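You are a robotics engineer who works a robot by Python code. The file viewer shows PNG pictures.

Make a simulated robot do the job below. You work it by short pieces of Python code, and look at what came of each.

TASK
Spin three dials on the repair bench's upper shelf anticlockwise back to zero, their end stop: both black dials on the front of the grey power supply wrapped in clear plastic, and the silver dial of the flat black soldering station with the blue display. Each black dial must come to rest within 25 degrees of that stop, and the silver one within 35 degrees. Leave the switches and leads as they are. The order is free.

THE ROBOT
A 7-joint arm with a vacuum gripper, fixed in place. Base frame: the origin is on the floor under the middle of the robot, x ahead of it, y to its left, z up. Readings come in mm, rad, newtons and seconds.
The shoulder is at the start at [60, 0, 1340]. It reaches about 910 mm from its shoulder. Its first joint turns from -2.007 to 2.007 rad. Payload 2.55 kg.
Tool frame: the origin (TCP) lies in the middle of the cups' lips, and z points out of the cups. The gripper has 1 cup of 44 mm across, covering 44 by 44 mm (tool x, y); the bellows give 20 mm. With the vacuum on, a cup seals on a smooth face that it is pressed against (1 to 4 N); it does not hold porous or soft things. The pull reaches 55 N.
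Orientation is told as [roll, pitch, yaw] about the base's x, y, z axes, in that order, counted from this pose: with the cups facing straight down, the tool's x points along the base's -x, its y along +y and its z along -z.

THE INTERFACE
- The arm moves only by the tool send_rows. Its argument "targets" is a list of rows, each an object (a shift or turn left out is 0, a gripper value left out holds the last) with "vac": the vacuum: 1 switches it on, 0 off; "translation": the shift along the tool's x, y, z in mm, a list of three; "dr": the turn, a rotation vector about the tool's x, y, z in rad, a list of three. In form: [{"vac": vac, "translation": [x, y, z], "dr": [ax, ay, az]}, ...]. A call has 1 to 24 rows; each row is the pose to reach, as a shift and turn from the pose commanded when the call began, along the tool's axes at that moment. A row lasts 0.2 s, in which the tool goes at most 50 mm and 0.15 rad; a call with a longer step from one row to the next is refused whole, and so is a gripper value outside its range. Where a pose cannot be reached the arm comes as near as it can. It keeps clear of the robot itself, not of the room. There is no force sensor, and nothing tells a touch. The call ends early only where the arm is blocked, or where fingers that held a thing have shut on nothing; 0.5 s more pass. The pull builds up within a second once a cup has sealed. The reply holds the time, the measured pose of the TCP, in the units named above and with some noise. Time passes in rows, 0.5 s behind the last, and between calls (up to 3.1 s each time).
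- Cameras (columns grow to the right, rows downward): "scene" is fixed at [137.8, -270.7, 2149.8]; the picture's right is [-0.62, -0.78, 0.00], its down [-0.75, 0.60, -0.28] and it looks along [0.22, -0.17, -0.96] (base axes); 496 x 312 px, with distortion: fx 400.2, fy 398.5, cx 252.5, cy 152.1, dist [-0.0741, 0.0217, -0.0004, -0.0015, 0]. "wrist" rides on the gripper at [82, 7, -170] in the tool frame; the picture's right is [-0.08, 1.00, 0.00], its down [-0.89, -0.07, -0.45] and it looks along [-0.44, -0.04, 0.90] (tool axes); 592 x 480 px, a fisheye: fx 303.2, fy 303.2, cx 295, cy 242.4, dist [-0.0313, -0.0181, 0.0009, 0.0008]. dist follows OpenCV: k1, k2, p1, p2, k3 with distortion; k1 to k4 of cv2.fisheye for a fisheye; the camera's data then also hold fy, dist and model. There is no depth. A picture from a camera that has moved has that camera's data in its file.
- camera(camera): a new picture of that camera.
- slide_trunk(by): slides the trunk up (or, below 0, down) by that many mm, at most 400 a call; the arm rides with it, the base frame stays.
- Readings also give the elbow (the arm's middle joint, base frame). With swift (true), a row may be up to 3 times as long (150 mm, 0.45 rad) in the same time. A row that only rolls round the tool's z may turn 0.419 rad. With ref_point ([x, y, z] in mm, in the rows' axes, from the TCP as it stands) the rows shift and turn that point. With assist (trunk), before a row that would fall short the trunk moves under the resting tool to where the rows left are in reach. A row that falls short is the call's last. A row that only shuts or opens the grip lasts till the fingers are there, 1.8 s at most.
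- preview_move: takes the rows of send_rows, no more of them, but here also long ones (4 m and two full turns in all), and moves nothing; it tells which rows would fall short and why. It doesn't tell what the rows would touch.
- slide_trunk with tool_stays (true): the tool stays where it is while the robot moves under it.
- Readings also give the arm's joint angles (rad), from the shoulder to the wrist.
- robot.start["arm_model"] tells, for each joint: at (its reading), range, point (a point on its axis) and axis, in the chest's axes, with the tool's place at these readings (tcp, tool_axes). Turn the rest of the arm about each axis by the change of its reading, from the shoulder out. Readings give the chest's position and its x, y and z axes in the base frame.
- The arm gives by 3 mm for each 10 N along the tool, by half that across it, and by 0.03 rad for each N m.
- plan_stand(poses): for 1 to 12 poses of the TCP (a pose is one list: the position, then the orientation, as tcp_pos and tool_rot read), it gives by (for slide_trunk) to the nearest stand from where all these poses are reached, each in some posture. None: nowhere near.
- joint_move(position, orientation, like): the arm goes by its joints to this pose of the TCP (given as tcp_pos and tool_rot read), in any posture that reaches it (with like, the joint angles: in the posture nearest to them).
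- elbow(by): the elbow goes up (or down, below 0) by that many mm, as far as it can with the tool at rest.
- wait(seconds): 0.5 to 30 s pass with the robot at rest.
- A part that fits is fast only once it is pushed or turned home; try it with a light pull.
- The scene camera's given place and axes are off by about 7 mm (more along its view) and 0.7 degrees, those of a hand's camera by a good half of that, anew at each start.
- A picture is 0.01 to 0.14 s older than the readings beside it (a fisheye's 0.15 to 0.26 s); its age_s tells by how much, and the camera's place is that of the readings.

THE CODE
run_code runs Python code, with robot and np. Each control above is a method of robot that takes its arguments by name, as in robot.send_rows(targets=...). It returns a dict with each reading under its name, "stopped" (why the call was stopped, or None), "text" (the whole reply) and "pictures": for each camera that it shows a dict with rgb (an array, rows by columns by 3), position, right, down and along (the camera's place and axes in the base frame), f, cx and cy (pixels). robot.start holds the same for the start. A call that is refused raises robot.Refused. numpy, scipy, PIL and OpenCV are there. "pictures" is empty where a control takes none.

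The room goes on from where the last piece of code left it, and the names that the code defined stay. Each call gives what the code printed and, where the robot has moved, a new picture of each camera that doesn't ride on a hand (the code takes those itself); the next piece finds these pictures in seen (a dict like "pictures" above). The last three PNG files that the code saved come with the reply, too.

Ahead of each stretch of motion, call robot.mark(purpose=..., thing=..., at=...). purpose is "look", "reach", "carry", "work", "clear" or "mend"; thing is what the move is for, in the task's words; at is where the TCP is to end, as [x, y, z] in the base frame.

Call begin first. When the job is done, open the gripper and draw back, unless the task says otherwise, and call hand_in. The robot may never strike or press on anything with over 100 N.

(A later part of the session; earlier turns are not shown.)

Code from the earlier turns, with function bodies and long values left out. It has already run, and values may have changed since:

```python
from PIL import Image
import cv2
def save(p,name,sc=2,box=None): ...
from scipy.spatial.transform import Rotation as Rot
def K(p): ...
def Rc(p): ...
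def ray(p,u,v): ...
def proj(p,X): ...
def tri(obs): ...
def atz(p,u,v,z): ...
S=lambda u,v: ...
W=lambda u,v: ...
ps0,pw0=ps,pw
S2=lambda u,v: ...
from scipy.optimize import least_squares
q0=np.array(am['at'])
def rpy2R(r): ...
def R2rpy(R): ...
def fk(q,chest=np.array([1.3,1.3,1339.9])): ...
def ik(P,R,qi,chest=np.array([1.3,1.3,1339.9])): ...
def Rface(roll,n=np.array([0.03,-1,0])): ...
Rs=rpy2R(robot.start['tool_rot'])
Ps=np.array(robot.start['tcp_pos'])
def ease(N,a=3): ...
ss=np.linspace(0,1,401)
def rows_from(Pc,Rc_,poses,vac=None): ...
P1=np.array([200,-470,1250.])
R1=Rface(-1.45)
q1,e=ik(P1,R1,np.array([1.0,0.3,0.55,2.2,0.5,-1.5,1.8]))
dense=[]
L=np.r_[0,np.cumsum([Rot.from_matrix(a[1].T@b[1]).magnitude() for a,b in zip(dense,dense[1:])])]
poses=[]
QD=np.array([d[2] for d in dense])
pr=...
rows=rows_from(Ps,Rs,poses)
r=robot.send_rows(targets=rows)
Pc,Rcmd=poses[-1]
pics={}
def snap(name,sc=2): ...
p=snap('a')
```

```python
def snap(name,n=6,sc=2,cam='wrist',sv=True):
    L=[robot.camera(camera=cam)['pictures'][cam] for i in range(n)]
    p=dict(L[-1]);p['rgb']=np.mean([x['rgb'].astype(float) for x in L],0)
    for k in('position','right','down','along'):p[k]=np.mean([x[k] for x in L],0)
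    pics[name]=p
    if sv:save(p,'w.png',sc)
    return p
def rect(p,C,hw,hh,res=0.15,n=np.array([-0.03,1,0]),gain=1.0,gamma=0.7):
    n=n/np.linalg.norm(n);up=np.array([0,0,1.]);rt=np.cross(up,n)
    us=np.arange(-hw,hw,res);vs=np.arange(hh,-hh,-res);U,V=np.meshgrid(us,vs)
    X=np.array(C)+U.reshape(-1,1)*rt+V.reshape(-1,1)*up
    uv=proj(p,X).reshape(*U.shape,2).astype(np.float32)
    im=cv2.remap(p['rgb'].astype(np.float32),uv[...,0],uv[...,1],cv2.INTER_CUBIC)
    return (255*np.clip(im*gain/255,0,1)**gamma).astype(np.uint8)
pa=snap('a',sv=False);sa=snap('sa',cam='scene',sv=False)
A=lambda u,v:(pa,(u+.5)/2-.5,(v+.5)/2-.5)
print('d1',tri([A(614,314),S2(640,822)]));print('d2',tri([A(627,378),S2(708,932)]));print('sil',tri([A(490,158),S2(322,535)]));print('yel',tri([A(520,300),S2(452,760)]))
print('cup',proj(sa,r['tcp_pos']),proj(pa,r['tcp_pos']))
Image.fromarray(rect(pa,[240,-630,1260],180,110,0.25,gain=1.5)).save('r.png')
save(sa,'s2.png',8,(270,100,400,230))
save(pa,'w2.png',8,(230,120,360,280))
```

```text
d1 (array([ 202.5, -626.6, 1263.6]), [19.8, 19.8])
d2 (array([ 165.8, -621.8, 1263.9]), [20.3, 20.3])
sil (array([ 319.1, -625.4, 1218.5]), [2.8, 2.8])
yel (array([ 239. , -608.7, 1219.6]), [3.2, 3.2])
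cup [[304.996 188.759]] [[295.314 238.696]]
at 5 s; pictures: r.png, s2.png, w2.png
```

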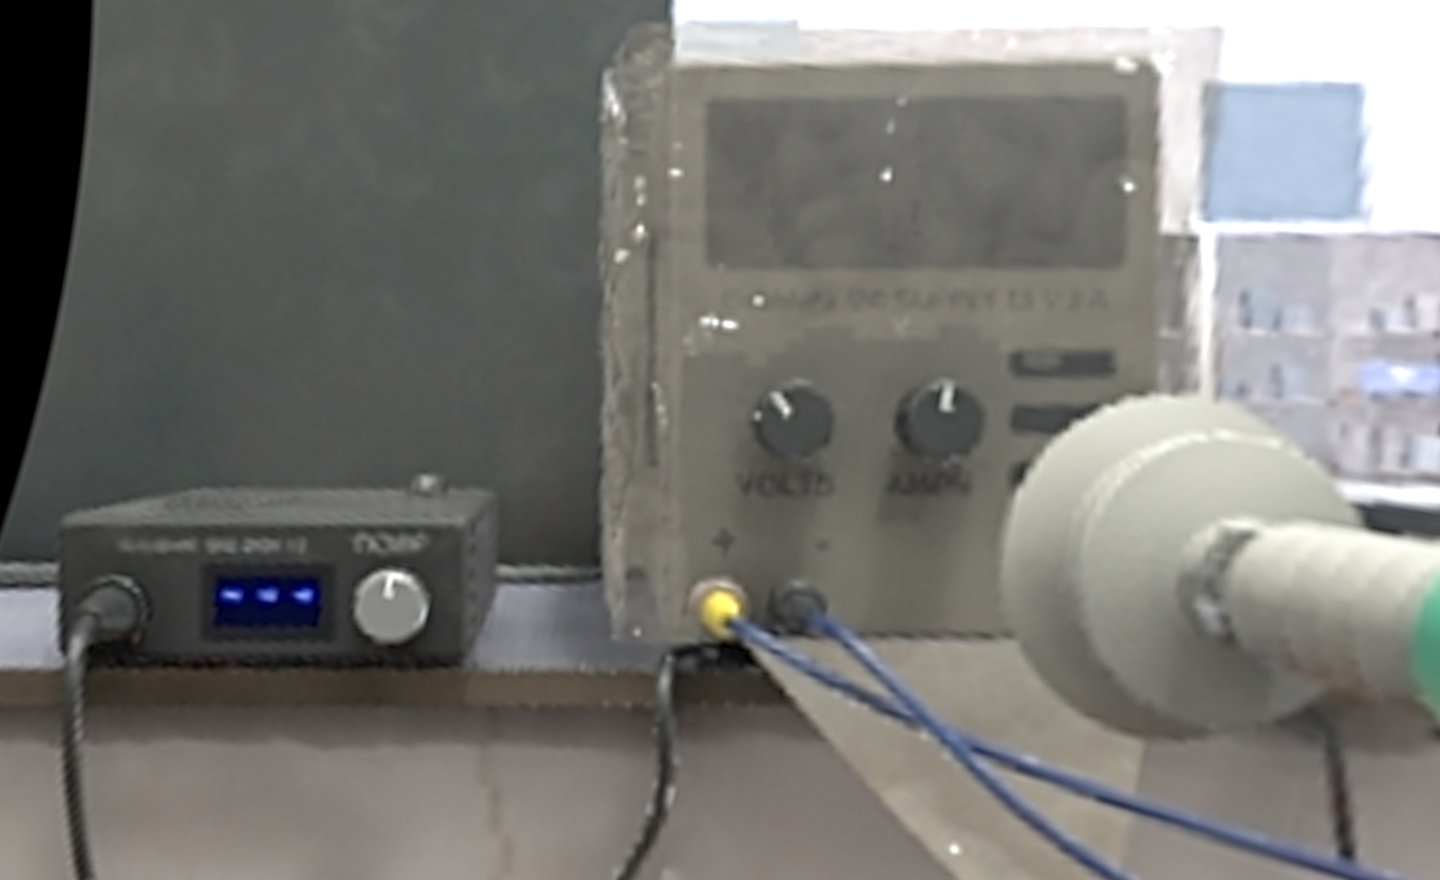

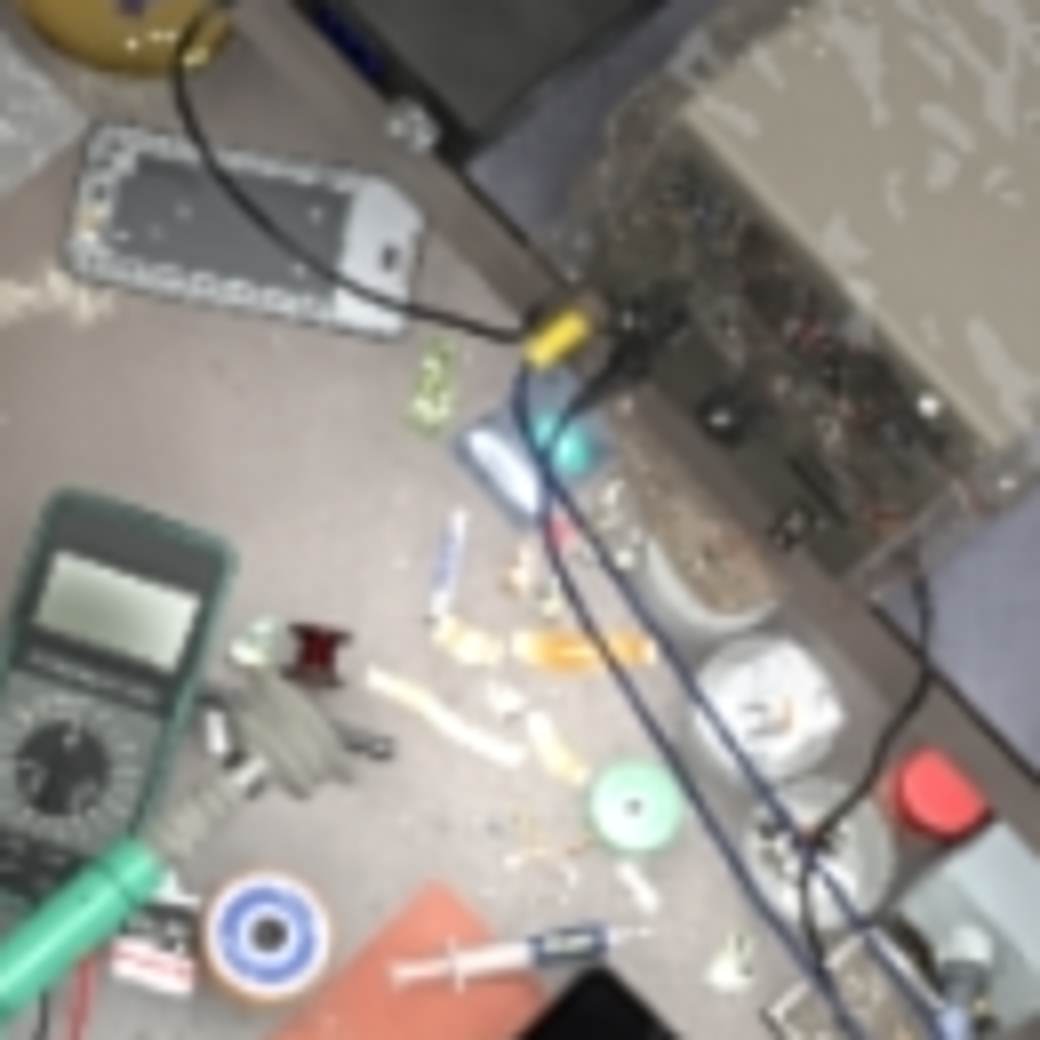

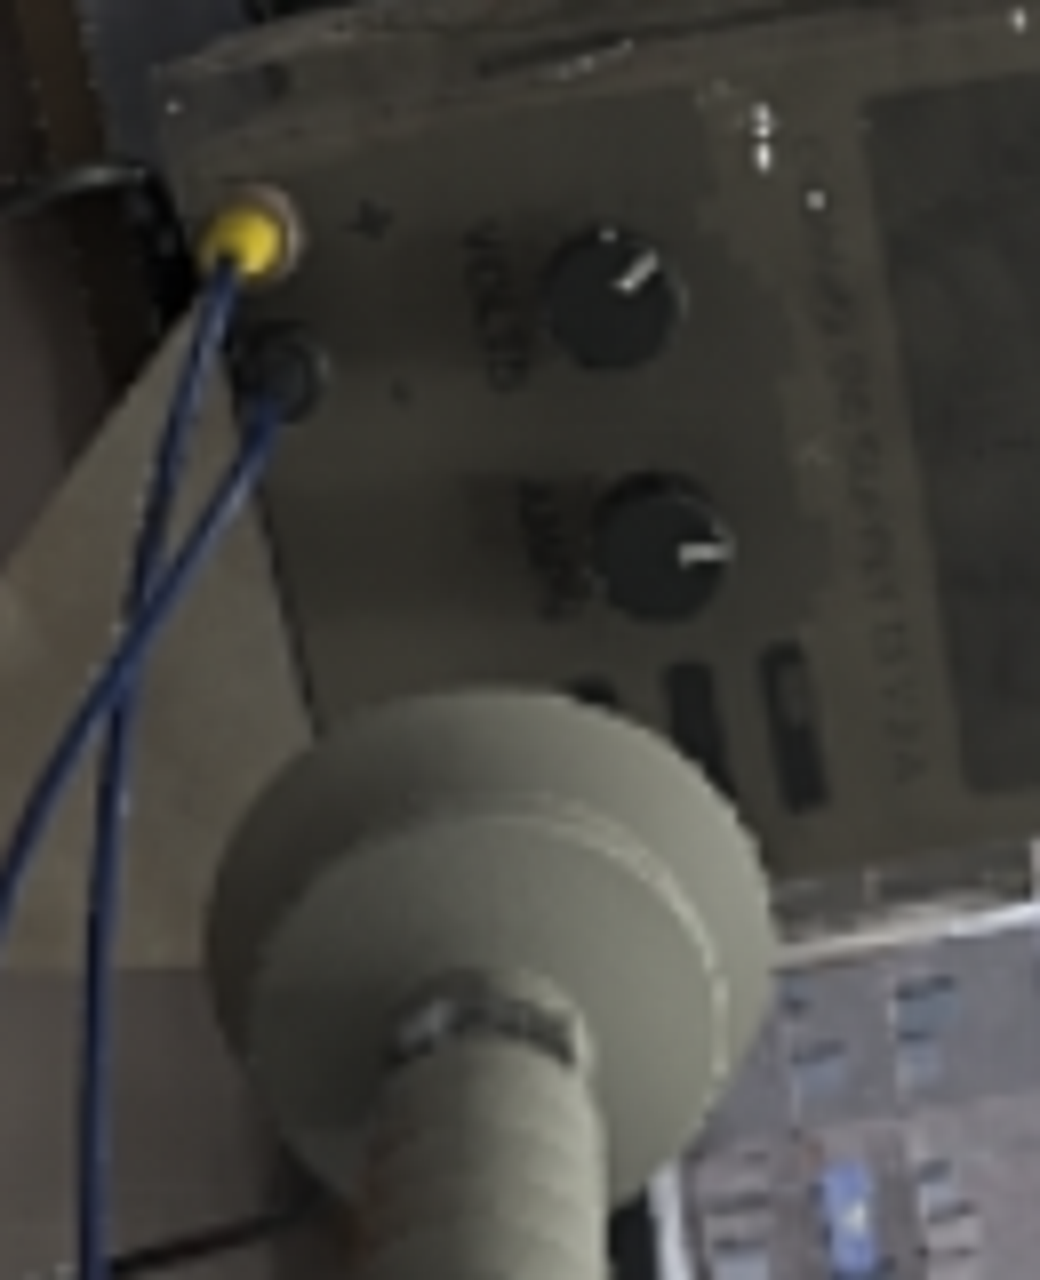

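```python
S3=lambda u,v:(sa,270+(u+.5)/8-.5,100+(v+.5)/8-.5)
print('volts',tri([A(614,314),S3(625,320)]));print('amps',tri([A(627,378),S3(715,420)]));print('sil',tri([A(490,158),S3(402,135)]))
print('PS top corners',tri([A(775,236),S3(683,115)]),tri([A(786,440),S3(1003,450)]))
print('cup lip in scene', atz(*S3(322,722),1249))
```

```text
volts (array([ 223.2, -621. , 1265.8]), [0.0, 0.0])
amps (array([ 185.4, -621.5, 1265.9]), [1.3, 1.3])
sil (array([ 319.1, -625.4, 1218.5]), [2.8, 2.8])
PS top corners (array([ 249.1, -633.4, 1362.9]), [2.4, 2.4]) (array([ 126.3, -638.9, 1356.9]), [0.2, 0.2])
cup lip in scene [ 188.7 -477.9 1249. ]
at 5 s; pictures: none, as the robot has not moved
```

```python
def go(P,roll,N,a=2,vac=None,via=None,n=None,show=True):
    global Pc,Rcmd,rollc,r
    P=np.array(P,float);ps_=[]
    for s_ in ease(N,a):
        X=Pc+(P-Pc)*s_ if via is None else via(s_)
        ps_.append((X,Rface(rollc+(roll-rollc)*s_) if n is None else Rface(rollc+(roll-rollc)*s_,Rcmd[:,2]*(1-s_)+np.array(n)*s_)))
    r=robot.send_rows(targets=rows_from(Pc,Rcmd,ps_,vac))
    Pc,Rcmd=ps_[-1];rollc=roll
    if show:print(r['text'])
    print('cmd',Pc,'err',np.array(r['tcp_pos'])-Pc,Rot.from_matrix(Rcmd.T@rpy2R(r['tool_rot'])).as_rotvec(),r['stopped'])
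    return r
rollc=-1.45
robot.mark(purpose='reach',thing='black AMPS dial of the power supply',at=[186,-530,1266])
go([186,-530,1266],-0.35,9)
pb=snap('b')
Image.fromarray(rect(pb,[240,-620,1260],150,100,0.2,gain=1.5)).save('r.png')
```

```text
time_s: 7.7
tcp_pos: [183.8, -531.1, 1266.9]
tool_rot: [1.555, 1.224, -3.128]
joint angles: [1.148, 0.054, 0.892, 1.901, 0.41, -1.293, 2.677]
elbow: [124.4, -143.8, 1557.8]
joints allow a turn about the tool's z of: [0.349, -5.585]
trunk travel left (down, up): [-892.0, 98.0]
chest position: [0.0, 0.9, 1341.3]
chest axes: [[1.0, 0.0, 0.0002], [0.0, 1.0, 0.0001], [-0.0002, -0.0001, 1.0]]
cmd [ 186. -530. 1266.] err [-2.2 -1.1  0.9] [ 0.    -0.006  0.003] None
at 8 s; pictures: scene, w.png, r.png
```

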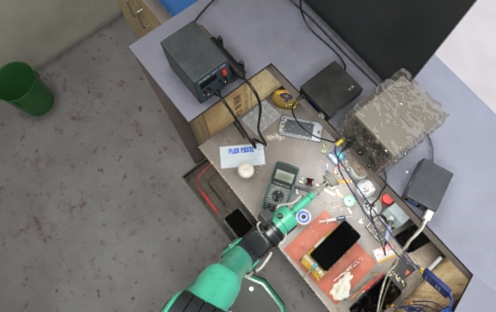

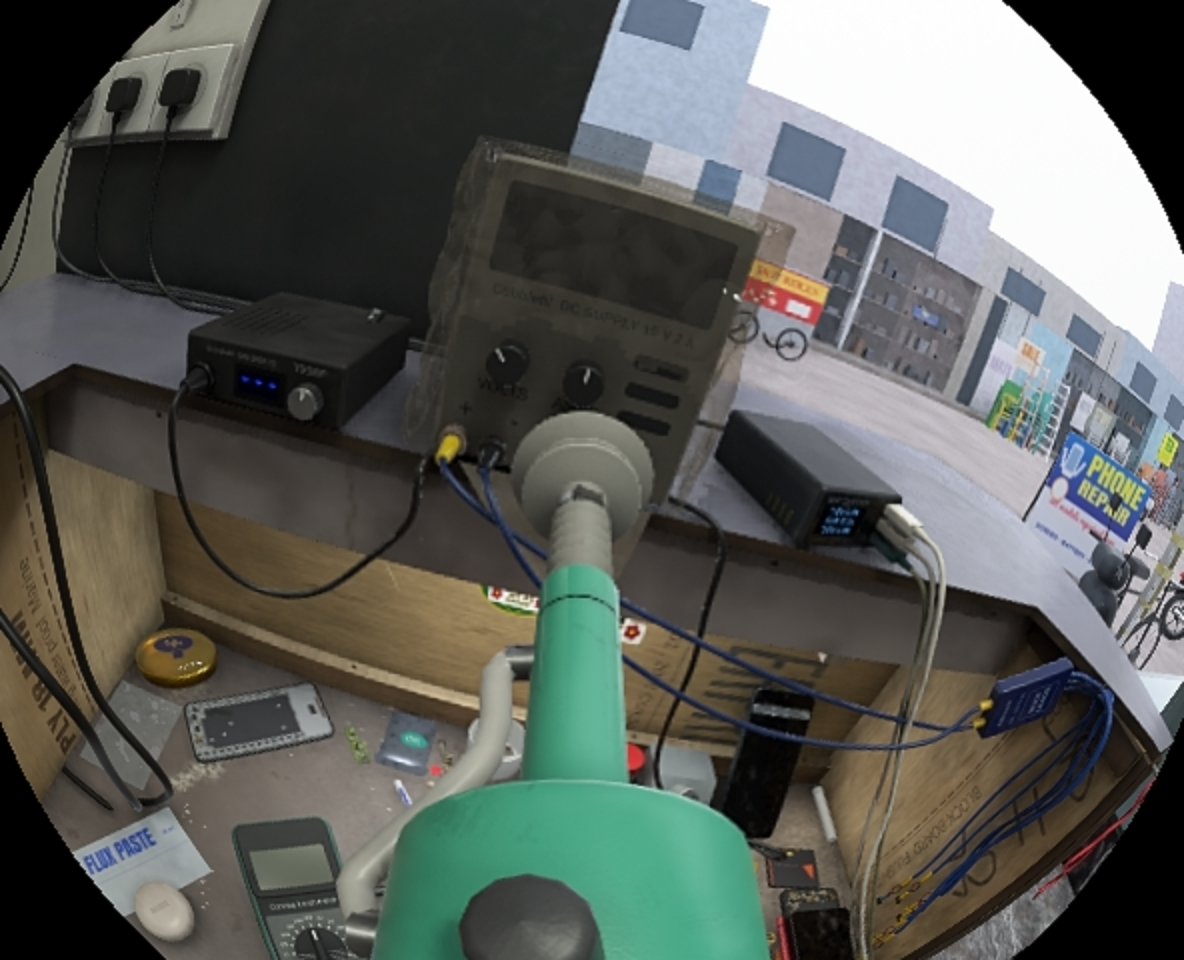

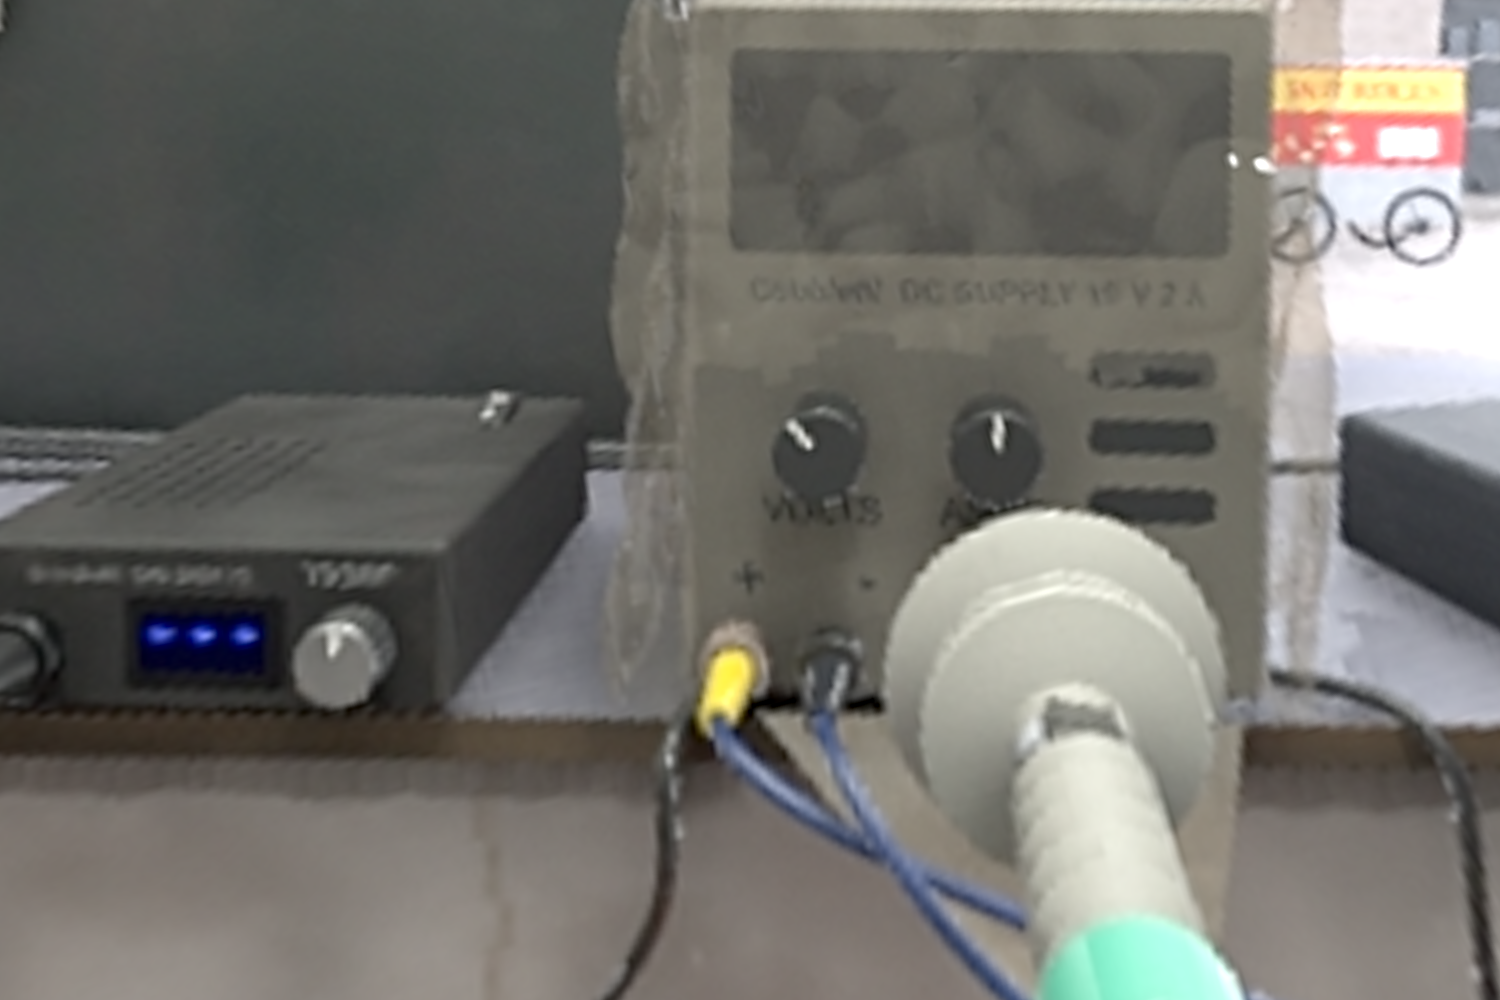

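```python
def pinhole(p,fw,up,f=420,w=1200,h=1000):
    fw=np.array(fw,float);fw/=np.linalg.norm(fw);rt=np.cross(fw,up);rt/=np.linalg.norm(rt);dn=np.cross(fw,rt)
    U,V=np.meshgrid(np.arange(w)-w/2,np.arange(h)-h/2)
    X=p['position']+fw*f+U.reshape(-1,1)*rt+V.reshape(-1,1)*dn
    uv=proj(p,X).reshape(h,w,2).astype(np.float32)
    im=cv2.remap(p['rgb'].astype(np.float32),uv[...,0],uv[...,1],cv2.INTER_CUBIC)
    m=cv2.remap(MASK,uv[...,0],uv[...,1],cv2.INTER_NEAREST)
    g=(255*np.clip(im.mean(2)/255,0,1)**0.6).astype(np.uint8)
    return g,m,uv
MASK=np.zeros((480,592),np.uint8);cv2.circle(MASK,(295,242),305,255,-1);MASK[:4]=0;MASK[-4:]=0;MASK[:,:4]=0;MASK[:,-4:]=0
cv2.circle(MASK,(291,240),42,0,-1);cv2.fillPoly(MASK,[np.array([[262,270],[315,270],[322,385],[380,410],[392,480],[160,480],[160,425],[232,370],[232,318],[262,315]])],0)
sift=cv2.SIFT_create(contrastThreshold=0.015)
def match(p,q,fw,up):
    g1,m1,uv1=pinhole(p,fw,up);g2,m2,uv2=pinhole(q,fw,up)
    k1,d1=sift.detectAndCompute(g1,m1);k2,d2=sift.detectAndCompute(g2,m2)
    out=[]
    for a,b in cv2.BFMatcher().knnMatch(d1,d2,k=2):
        if a.distance<0.72*b.distance:
            s=lambda uv,pt:np.array([cv2.getRectSubPix(uv[...,c].copy(),(1,1),pt)[0,0] for c in(0,1)])
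            out.append((s(uv1,k1[a.queryIdx].pt),s(uv2,k2[a.trainIdx].pt)))
    return out
def camray(p,uv): return np.linalg.inv(Rc(p))@ray(p,*uv)[1]
pics['0']=pw0
M=[]
def addm(i,j,fw,up):
    m=match(pics[i],pics[j],fw,up)
    if len(m):M.append((i,j,np.array([camray(pics[i],a) for a,b in m]),np.array([camray(pics[j],b) for a,b in m])))
    print(i,j,len(m))
addm('a','b',[0,-1,-0.2],[0,0,1]);addm('a','b',[0,-0.2,-1],[0,-1,0]);addm('0','a',[0,-0.2,-1],[0,-1,0]);addm('0','b',[0,-0.2,-1],[0,-1,0])
def corr(p,x):
    q=dict(p);R=Rc(p);q['position']=p['position']+R@x[:3];R2=R@Rot.from_rotvec(x[3:6]).as_matrix();q['right'],q['down'],q['along']=R2.T;return q
def epi(x):
    o=[]
    for i,j,a,b in M:
        p,q=corr(pics[i],x),corr(pics[j],x);da=a@Rc(p).T;db=b@Rc(q).T;t=q['position']-p['position'];t/=np.linalg.norm(t)
        na=np.cross(t,da);nb=np.cross(t,db)
        o.append(303*np.sum(na*db,1)/np.sqrt((na**2).sum(1)+(nb**2).sum(1)))
    return o
print([np.median(np.abs(e)).round(2) for e in epi(np.zeros(6))])
sol=least_squares(lambda x:np.r_[np.concatenate(epi(x))/0.4,x[:3]/3,x[3:]/0.006],np.zeros(6),loss='cauchy',x_scale=[1,1,1,.003,.003,.003]);xc=sol.x
print(xc[:3],xc[3:]*1000,[np.median(np.abs(e)).round(2) for e in epi(xc)]);print(np.sqrt(np.diag(np.linalg.inv(sol.jac.T@sol.jac))))
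Tm=np.array(r['tcp_pos']);Rm=rpy2R(r['tool_rot'])
print(proj(corr(pb,xc),Tm),proj(pb,Tm))
save(pb,'w2.png',8,(210,160,350,300))
```

```text
a b 171
a b 128
0 a 114
0 b 66
[np.float64(3.22), np.float64(3.14), np.float64(0.86), np.float64(2.71)]
[ 8.28   0.725 -8.872] [-0.308  2.236 -3.475] [np.float64(0.48), np.float64(0.22), np.float64(0.76), np.float64(0.44)]
[0.447 0.753 0.558 0.002 0.001 0.002]
[[281.983 239.383]] [[295.398 240.551]]
at 8 s; pictures: w2.png
```

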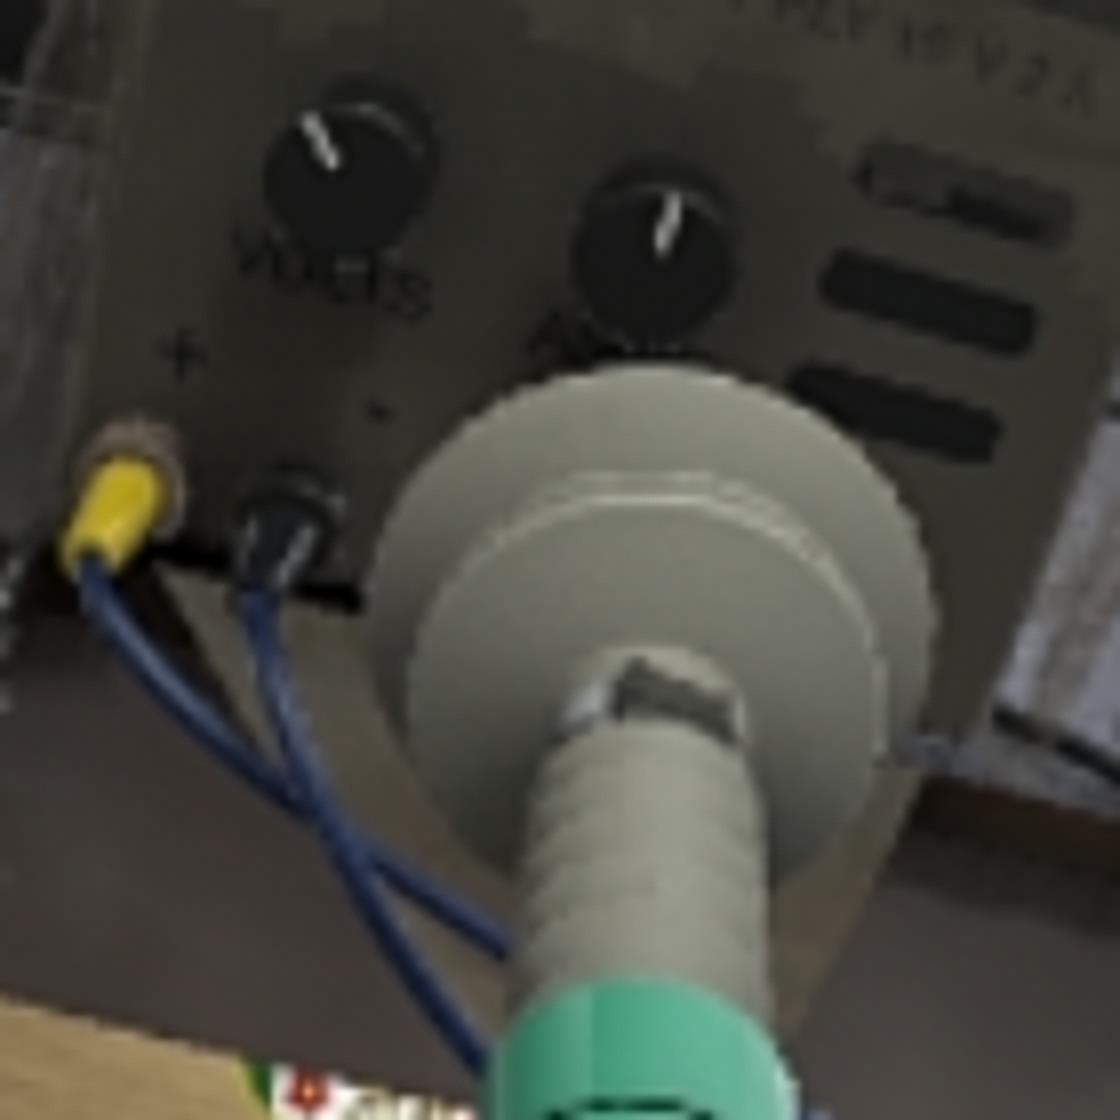

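```python
L=[robot.camera(camera='wrist') for i in range(3)]
print(L[0]['text'],L[0].keys());print([l['pictures']['wrist']['position'] for l in L],[l['pictures']['wrist']['along'] for l in L])
from scipy.ndimage import map_coordinates
def cupedge(p,c=(290.8,238.5),angs=np.radians(np.arange(-100,101,5)),r0=28,r1=42):
    g=p['rgb'].mean(2);out=[]
    for a in angs:
        rr=np.arange(r0,r1,0.1);u=c[0]+rr*np.sin(a);v=c[1]-rr*np.cos(a)
        pr=map_coordinates(g,[v,u],order=3);d=np.gradient(pr);i=np.argmin(d);out.append((u[i],v[i]))
    return np.array(out)
ce=cupedge(pb,angs=np.radians(np.arange(-85,86,5)))
# nominal mount in the tool frame
camT=Rm.T@(pb['position']-Tm);camR=Rm.T@Rc(pb);print(camT,camR)
cer=np.array([camray(pb,u) for u in ce])
def cupres(x,z=0):
    o=camT+camR@x[:3];d=cer@(camR@Rot.from_rotvec(x[3:6]).as_matrix()).T
    X=o+d*((z-o[2])/d[:,2])[:,None];return np.hypot(X[:,0],X[:,1])-22
print(cupres(np.zeros(6)))
def vcorr(name,x):
    p=corr(pics[name],x)
    if name in VN:
        k=6+6*VN.index(name);p['position']=p['position']+x[k:k+3];p['right'],p['down'],p['along']=(Rot.from_rotvec(x[k+3:k+6]).as_matrix()@Rc(p)).T
    return p
def epi(x):
    o=[]
    for i,j,a,b in M:
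        p,q=vcorr(i,x),vcorr(j,x);da=a@Rc(p).T;db=b@Rc(q).T;t=q['position']-p['position'];t/=np.linalg.norm(t)
        na=np.cross(t,da);nb=np.cross(t,db)
        o.append(303*np.sum(na*db,1)/np.sqrt((na**2).sum(1)+(nb**2).sum(1)))
    return o
def rob(e,c):return np.sign(e)*c*np.sqrt(np.log1p((e/c)**2))
def ba():
    sig=np.r_[[3]*3,[.006]*3,np.tile([.6]*3+[.003]*3,len(VN))];x=np.zeros(len(sig))
    for c in(10,3,1.5):
        sol=least_squares(lambda x:np.r_[rob(np.concatenate(epi(x))/0.4,c),cupres(x)/0.4,x/sig],x,x_scale=sig);x=sol.x
    print((x*np.tile([1,1,1,1000,1000,1000],len(VN)+1)).reshape(-1,6),[np.median(np.abs(e)).round(2) for e in epi(x)],np.abs(cupres(x)).max());return x
VN=['0','a','b'];xc=ba()
ca,cb=vcorr('a',xc),vcorr('b',xc)
for P_,Q_ in((pa,pb),(ca,cb)):
    A2=lambda u,v:(P_,230+(u+.5)/8-.5,120+(v+.5)/8-.5);B2=lambda u,v:(Q_,210+(u+.5)/8-.5,160+(v+.5)/8-.5)
    print('volts',tri([A2(612,302),B2(343,183)]),'amps',tri([A2(664,553),B2(654,268)]),'ptr',tri([A2(638,272),B2(321,142)]),tri([A2(702,552),B2(668,224)]),'plus',tri([A2(372,218),B2(183,352)]),tri([A2(402,392),B2(378,410)]))
```

```text
taken dict_keys(['stopped', 'text', 'taken', 'pictures'])
[array([ 201.2, -361.9, 1347.6]), array([ 201.2, -361.9, 1347.6]), array([ 201.2, -361.9, 1347.6])] [array([-0.093, -0.896, -0.434]), array([-0.093, -0.896, -0.434]), array([-0.093, -0.896, -0.434])]
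[  82.591    6.234 -169.067] [[-0.078 -0.893 -0.444]
 [ 0.997 -0.069 -0.035]
 [ 0.    -0.445  0.895]]
[ 3.391  3.658  3.134  3.239  3.291  3.101  3.278  2.961  2.879  2.906  2.731  2.535  2.439  2.377  1.789  1.854  1.701  1.391  1.235  0.923  0.581  0.272
  0.308 -0.173 -0.242 -0.326 -0.906 -1.06  -1.389 -1.399 -1.748 -1.941 -2.09  -2.616 -2.531]
[[ 3.268  0.891  1.102 -0.91  -1.693 -1.496]
 [-0.266  0.064  0.228 -2.395  0.597 -1.45 ]
 [ 0.451  0.036  0.265 -0.909 -4.033  1.974]
 [-0.185 -0.1   -0.493  1.157  5.891 -2.114]] [np.float64(0.23), np.float64(0.18), np.float64(0.87), np.float64(0.22)] 0.44811991614770363
volts (array([ 224.7, -622.2, 1266.6]), [2.7, 2.7]) amps (array([ 188.8, -621.9, 1266.7]), [2.3, 2.3]) ptr (array([ 228.2, -621.6, 1270.8]), [2.7, 2.7]) (array([ 188.4, -621.2, 1272. ]), [2.6, 2.6]) plus (array([ 240.8, -636.9, 1236.3]), [2.6, 2.6]) (array([ 215.6, -637.1, 1235.1]), [2.7, 2.7])
volts (array([ 222.2, -619.9, 1267.6]), [0.1, 0.1]) amps (array([ 186.6, -619.4, 1267.7]), [0.2, 0.2]) ptr (array([ 225.6, -619.3, 1271.7]), [0.0, 0.0]) (array([ 186.2, -618.7, 1273. ]), [0.2, 0.2]) plus (array([ 238.1, -634.8, 1237.4]), [0.2, 0.2]) (array([ 213.1, -635.1, 1236.2]), [0.0, 0.0])
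at 8 s; pictures: none, as the robot has not moved
```

```python
off=np.array([-2.2,-0.9,0.2])
AM=np.array([186.6,-619.7,1267.6]);VO=np.array([222.2,-619.5,1267.6])
tgt=AM+[0,-5,0]
robot.mark(purpose='reach',thing='black AMPS dial of the power supply',at=[float(x) for x in tgt])
go(tgt-off,-0.35,9,a=4)
pc_=snap('c');save(pc_,'w2.png',8,(210,160,350,300))
```

```text
time_s: 10.2
tcp_pos: [186.0, -624.8, 1266.7]
tool_rot: [1.558, 1.221, -3.124]
joint angles: [1.244, 0.274, 0.801, 1.6, 0.332, -1.122, 2.644]
elbow: [123.4, -187.3, 1533.2]
joints allow a turn about the tool's z of: [0.349, -5.585]
trunk travel left (down, up): [-892.0, 98.0]
chest position: [0.2, -1.5, 1340.4]
chest axes: [[1.0, 0.0, 0.0002], [0.0, 1.0, 0.0005], [-0.0002, -0.0005, 1.0]]
cmd [ 188.8 -623.8 1267.4] err [-2.8 -1.  -0.7] [ 0.001 -0.004  0.   ] None
at 10 s; pictures: scene, w.png, w2.png
```

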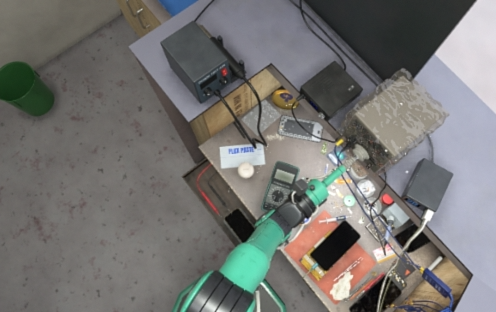

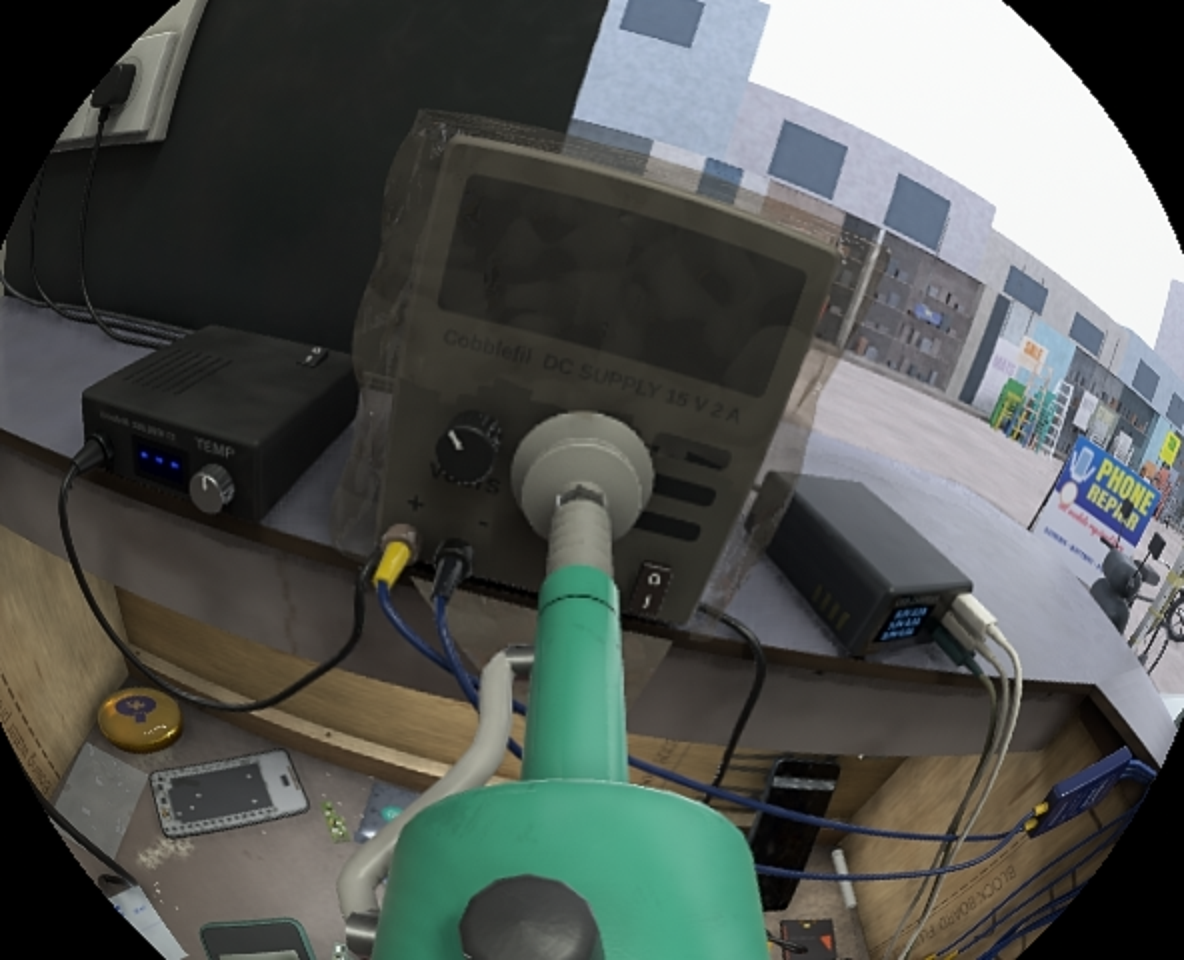

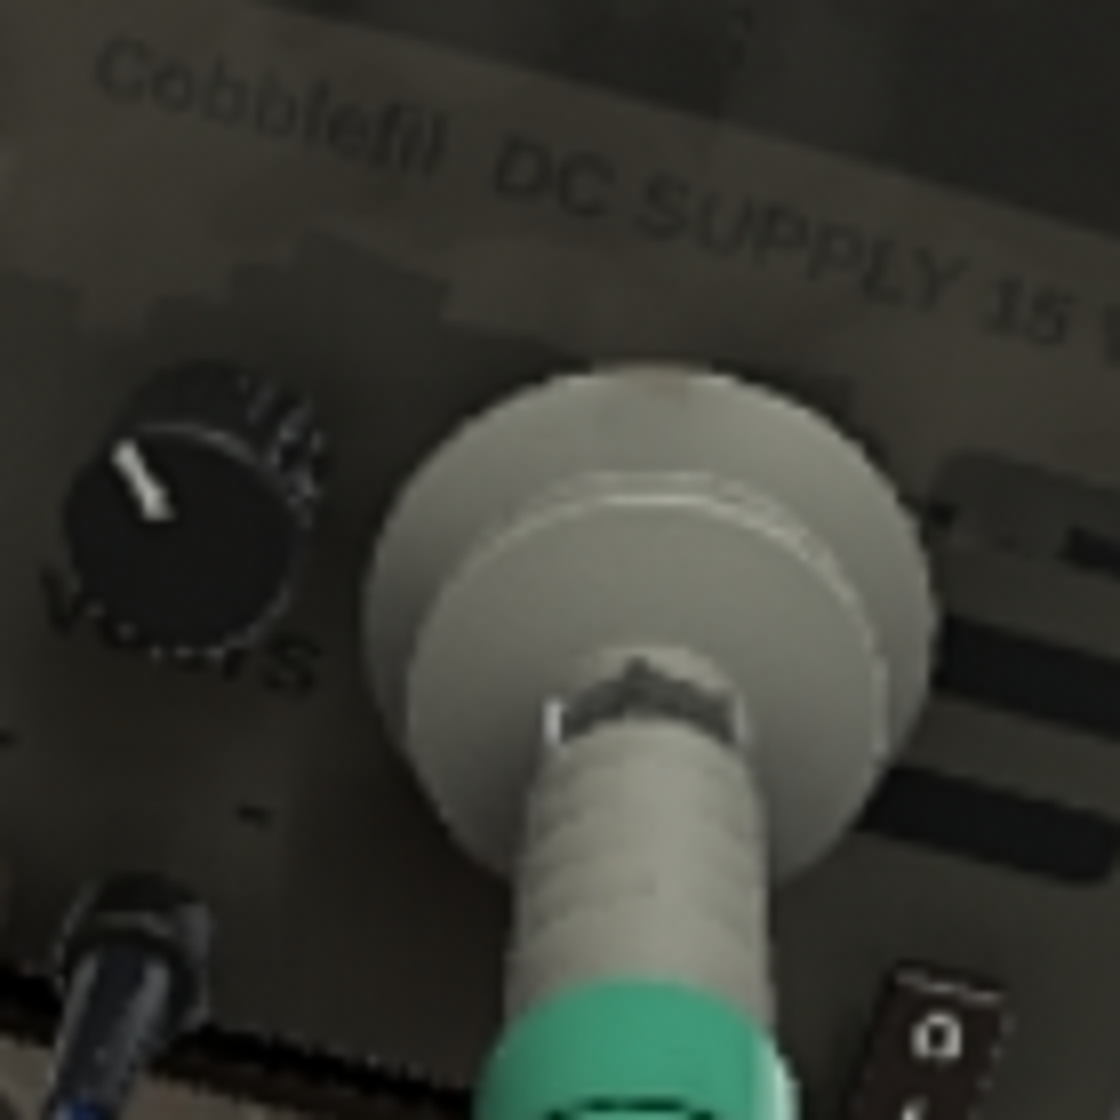

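```python
addm('b','c',[0,-1,-0.3],[0,0,1]);addm('a','c',[0,-1,-0.3],[0,0,1]);addm('b','c',[0,-0.4,-1],[0,-1,0]);addm('a','c',[0,-0.4,-1],[0,-1,0])
VN=['0','a','b','c'];xc=ba()
ca,cb,cc=[vcorr(k,xc) for k in 'abc']
A2=lambda u,v:(ca,230+(u+.5)/8-.5,120+(v+.5)/8-.5);B2=lambda u,v:(cb,210+(u+.5)/8-.5,160+(v+.5)/8-.5);C2=lambda u,v:(cc,210+(u+.5)/8-.5,160+(v+.5)/8-.5)
print('volts',tri([A2(612,302),B2(343,183),C2(180,542)]),'amps',tri([A2(664,553),B2(654,268)]),'ptr',tri([A2(638,272),B2(321,142),C2(140,481)]),'minus',tri([A2(402,392),B2(378,410),C2(252,812)]))
print((cupedge(pc_,angs=np.radians(np.arange(-85,86,5)))-ce).mean(0))
Image.fromarray(np.vstack([rect(p,[250,-620,1250],120,50,0.2,gain=1.5) for p in(ca,cb,cc)])).save('r.png')
sc_=snap('sc',cam='scene',sv=False);save(sc_,'s2.png',10,(310,110,400,200))
```

```text
b c 394
a c 143
b c 251
a c 82
[[ 3.335  0.982  1.208 -0.289 -2.027 -2.632]
 [-0.367  0.087  0.196 -2.376  1.599 -0.533]
 [ 0.621 -0.119  0.489 -2.276 -3.552  3.203]
 [ 0.715  0.313 -0.802  0.335  6.257 -1.123]
 [-0.969 -0.28   0.117  2.647 -1.122 -1.139]] [np.float64(0.23), np.float64(0.17), np.float64(0.87), np.float64(0.22), np.float64(0.24), np.float64(0.31), np.float64(0.21), np.float64(0.12)] 0.4359956780525138
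volts (array([ 223.1, -618.1, 1268.1]), [0.1, 0.2, 0.2]) amps (array([ 187.9, -617. , 1268.3]), [0.2, 0.2]) ptr (array([ 226.6, -617.5, 1272.2]), [0.1, 0.2, 0.2]) minus (array([ 214.2, -633.5, 1237. ]), [0.2, 0.2, 0.3])
[0.01  0.071]
at 10 s; pictures: r.png, s2.png
```

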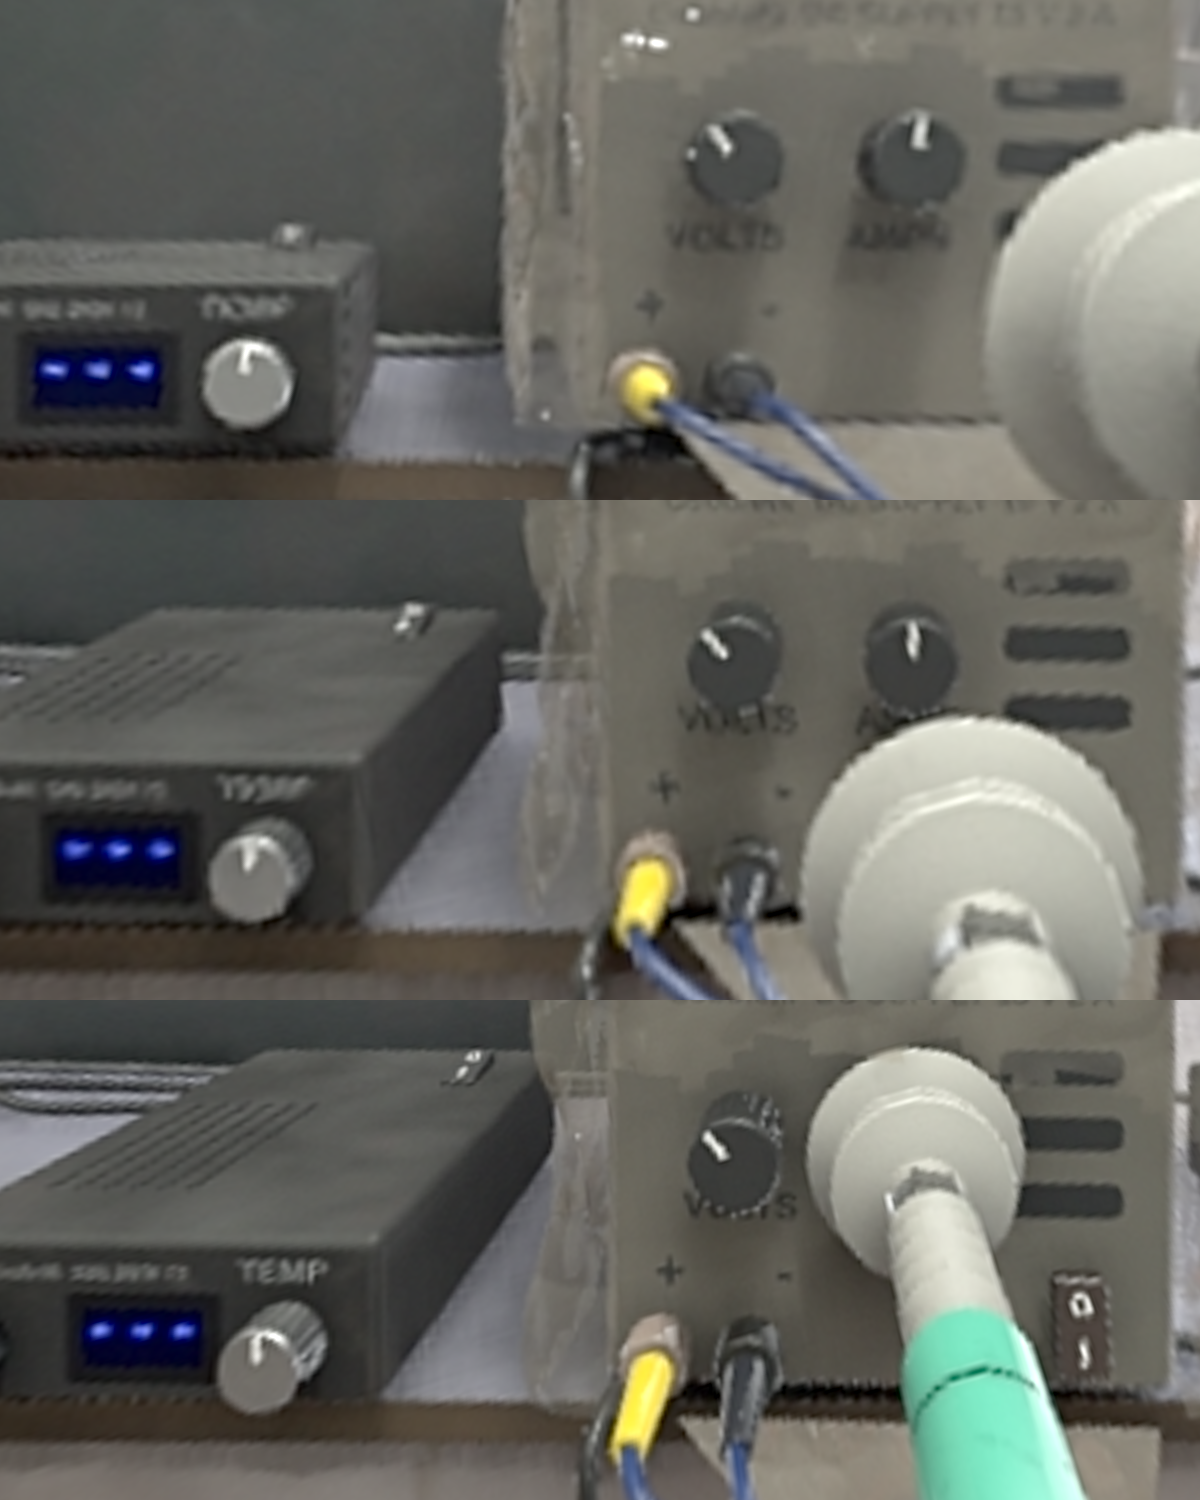

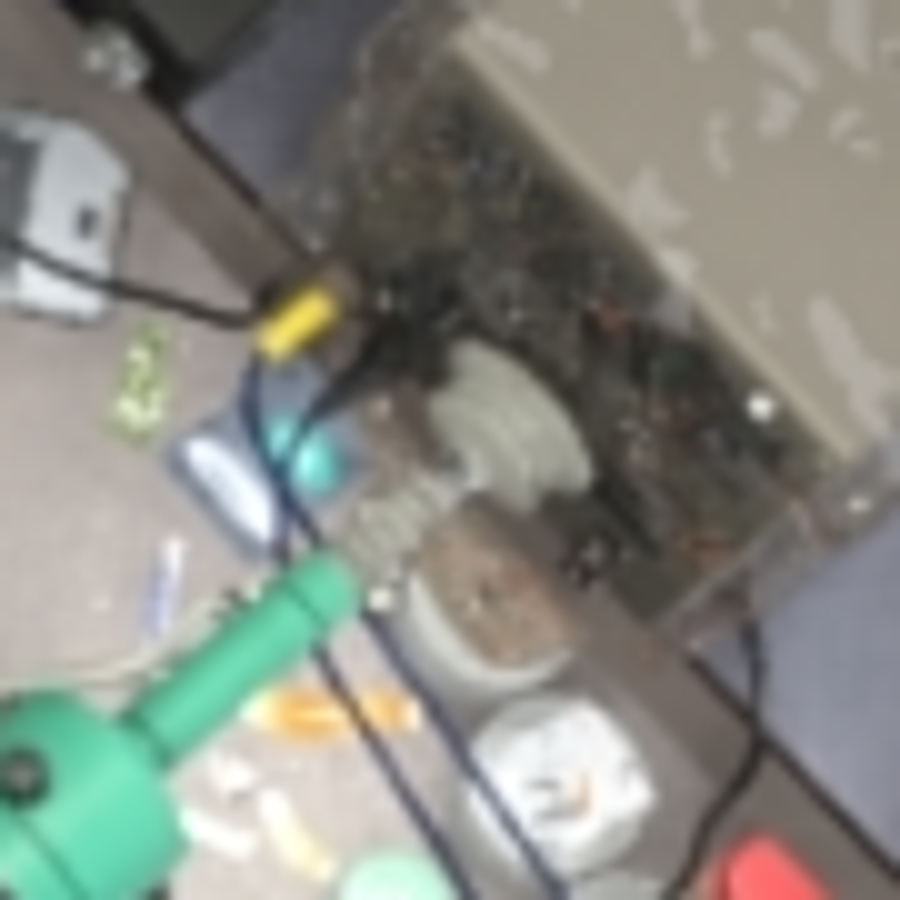

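```python
robot.mark(purpose='reach',thing='black AMPS dial of the power supply',at=[187.4,-629.3,1268.0])
go(Pc+[0.9,-4.5,0.8],-0.35,2,a=1)
pd_=snap('d',sv=False);save(pd_,'w2.png',8,(210,160,350,300))
print((cupedge(pd_,angs=np.radians(np.arange(-85,86,5)))-ce).mean(0))
def cupshift(p,ref=None):
    ref=pc_ if ref is None else ref
    a=ref['rgb'].mean(2).astype(np.float32);b=p['rgb'].mean(2).astype(np.float32)
    m=np.zeros(a.shape,np.uint8);m[212:246,270:312]=255
    Wm=np.eye(2,3,dtype=np.float32)
    Wm[:,2]=[270,212]
    cc_,Wm=cv2.findTransformECC(a[212:246,270:312],b,Wm,cv2.MOTION_TRANSLATION,(3,100,1e-5),None,1)
    return Wm[:,2]-[270,212],cc_
print(cupshift(pd_))
```

```text
time_s: 10.9
tcp_pos: [187.6, -627.7, 1268.1]
tool_rot: [1.558, 1.221, -3.124]
joint angles: [1.244, 0.281, 0.794, 1.59, 0.332, -1.114, 2.641]
elbow: [124.1, -186.9, 1532.0]
joints allow a turn about the tool's z of: [0.349, -5.585]
trunk travel left (down, up): [-892.0, 98.0]
chest position: [0.3, -1.6, 1340.4]
chest axes: [[1.0, 0.0, 0.0002], [0.0, 1.0, 0.0005], [-0.0002, -0.0005, 1.0]]
cmd [ 189.7 -628.3 1268.2] err [-2.1  0.6 -0.1] [ 0.001 -0.004  0.   ] None
[0.006 0.089]
(array([0.033, 0.08 ]), 0.9672920027758708)
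at 11 s; pictures: scene, w2.png
```

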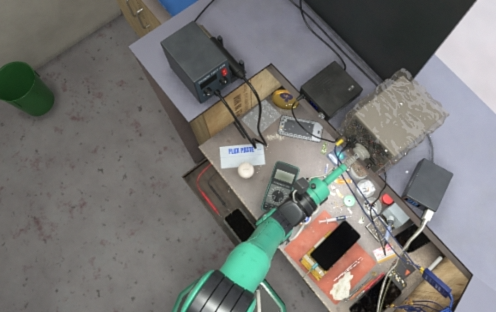

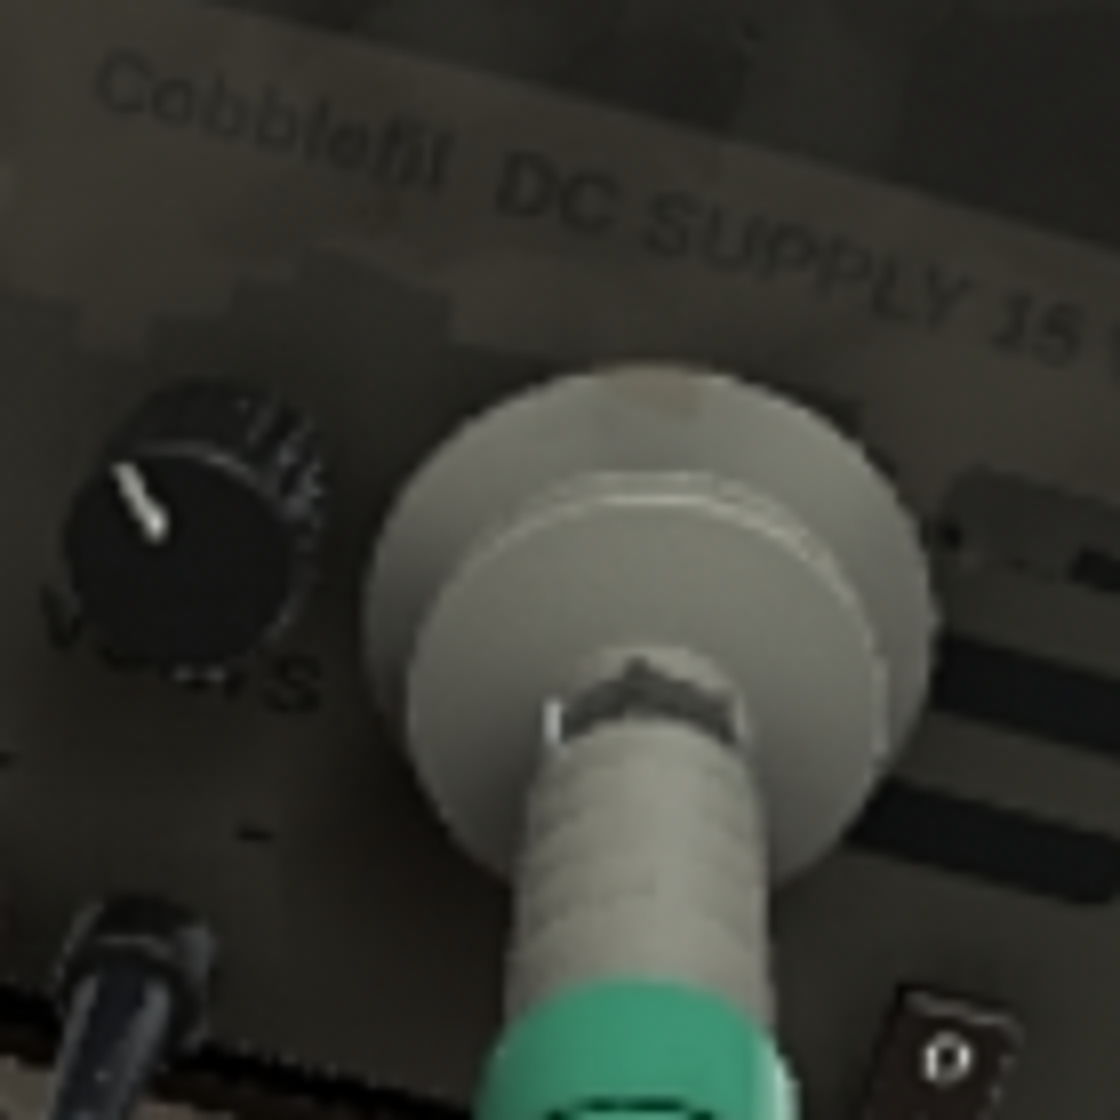

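```python
# landmarks seen in view c
LM=[];LU=[]
for i,j,a,b in M:
    if j!='c':continue
    p,q=vcorr(i,xc),vcorr(j,xc)
    for da,db in zip(a@Rc(p).T,b@Rc(q).T):
        t,*_=np.linalg.lstsq(np.stack([da,-db],1),q['position']-p['position'],rcond=None)
        X1=p['position']+t[0]*da;X2=q['position']+t[1]*db
        if t.min()>100 and np.linalg.norm(X1-X2)/t[1]*303<0.8 and np.arccos(da@db/np.linalg.norm(da)/np.linalg.norm(db))>0.03:LM.append(X2);LU.append(proj(q,X2)[0])
LM=np.array(LM);LU=np.array(LU,np.float32)
g8=lambda p:(255*(p['rgb'].mean(2)/255)**0.6).astype(np.uint8)
u2,st,_=cv2.calcOpticalFlowPyrLK(g8(pc_),g8(pd_),LU,None,winSize=(11,11),maxLevel=2);ok=st[:,0]==1
def mv(p,x):
    q=dict(p);q['position']=p['position']+x[:3];q['right'],q['down'],q['along']=(Rot.from_rotvec(x[3:]).as_matrix()@Rc(p)).T;return q
isps=(LM[:,0]>120)&(LM[:,0]<255)&(LM[:,2]>1200)&(LM[:,1]>-660)
for nm,sel in(('all',ok),('notPS',ok&~isps)):
    s_=least_squares(lambda x:(proj(mv(cc,x),LM[sel])-u2[sel]).ravel(),np.zeros(6),loss='cauchy',f_scale=.3,x_scale=[1,1,1,.003,.003,.003])
    print(nm,sel.sum(),s_.x[:3],s_.x[3:]*1000,'PS resid',np.median(proj(mv(cc,s_.x),LM[isps])-u2[isps],0))
pl=LM[isps&(LM[:,1]<-628)&(LM[:,1]>-642)];print(len(pl),least_squares(lambda c:c[0]+c[1]*(pl[:,0]-188)+c[2]*(pl[:,2]-1268)-pl[:,1],[-633,0,0],loss='cauchy').x)
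```

```text
all 372 [ 0.743 -2.398  0.485] [0.097 0.174 0.099] PS resid [ 0.073 -0.005]
notPS 348 [ 0.815 -2.404  0.485] [0.114 0.259 0.009] PS resid [0.134 0.017]
20 [-633.857    0.006   -0.055]
at 11 s; pictures: none, as the robot has not moved
```

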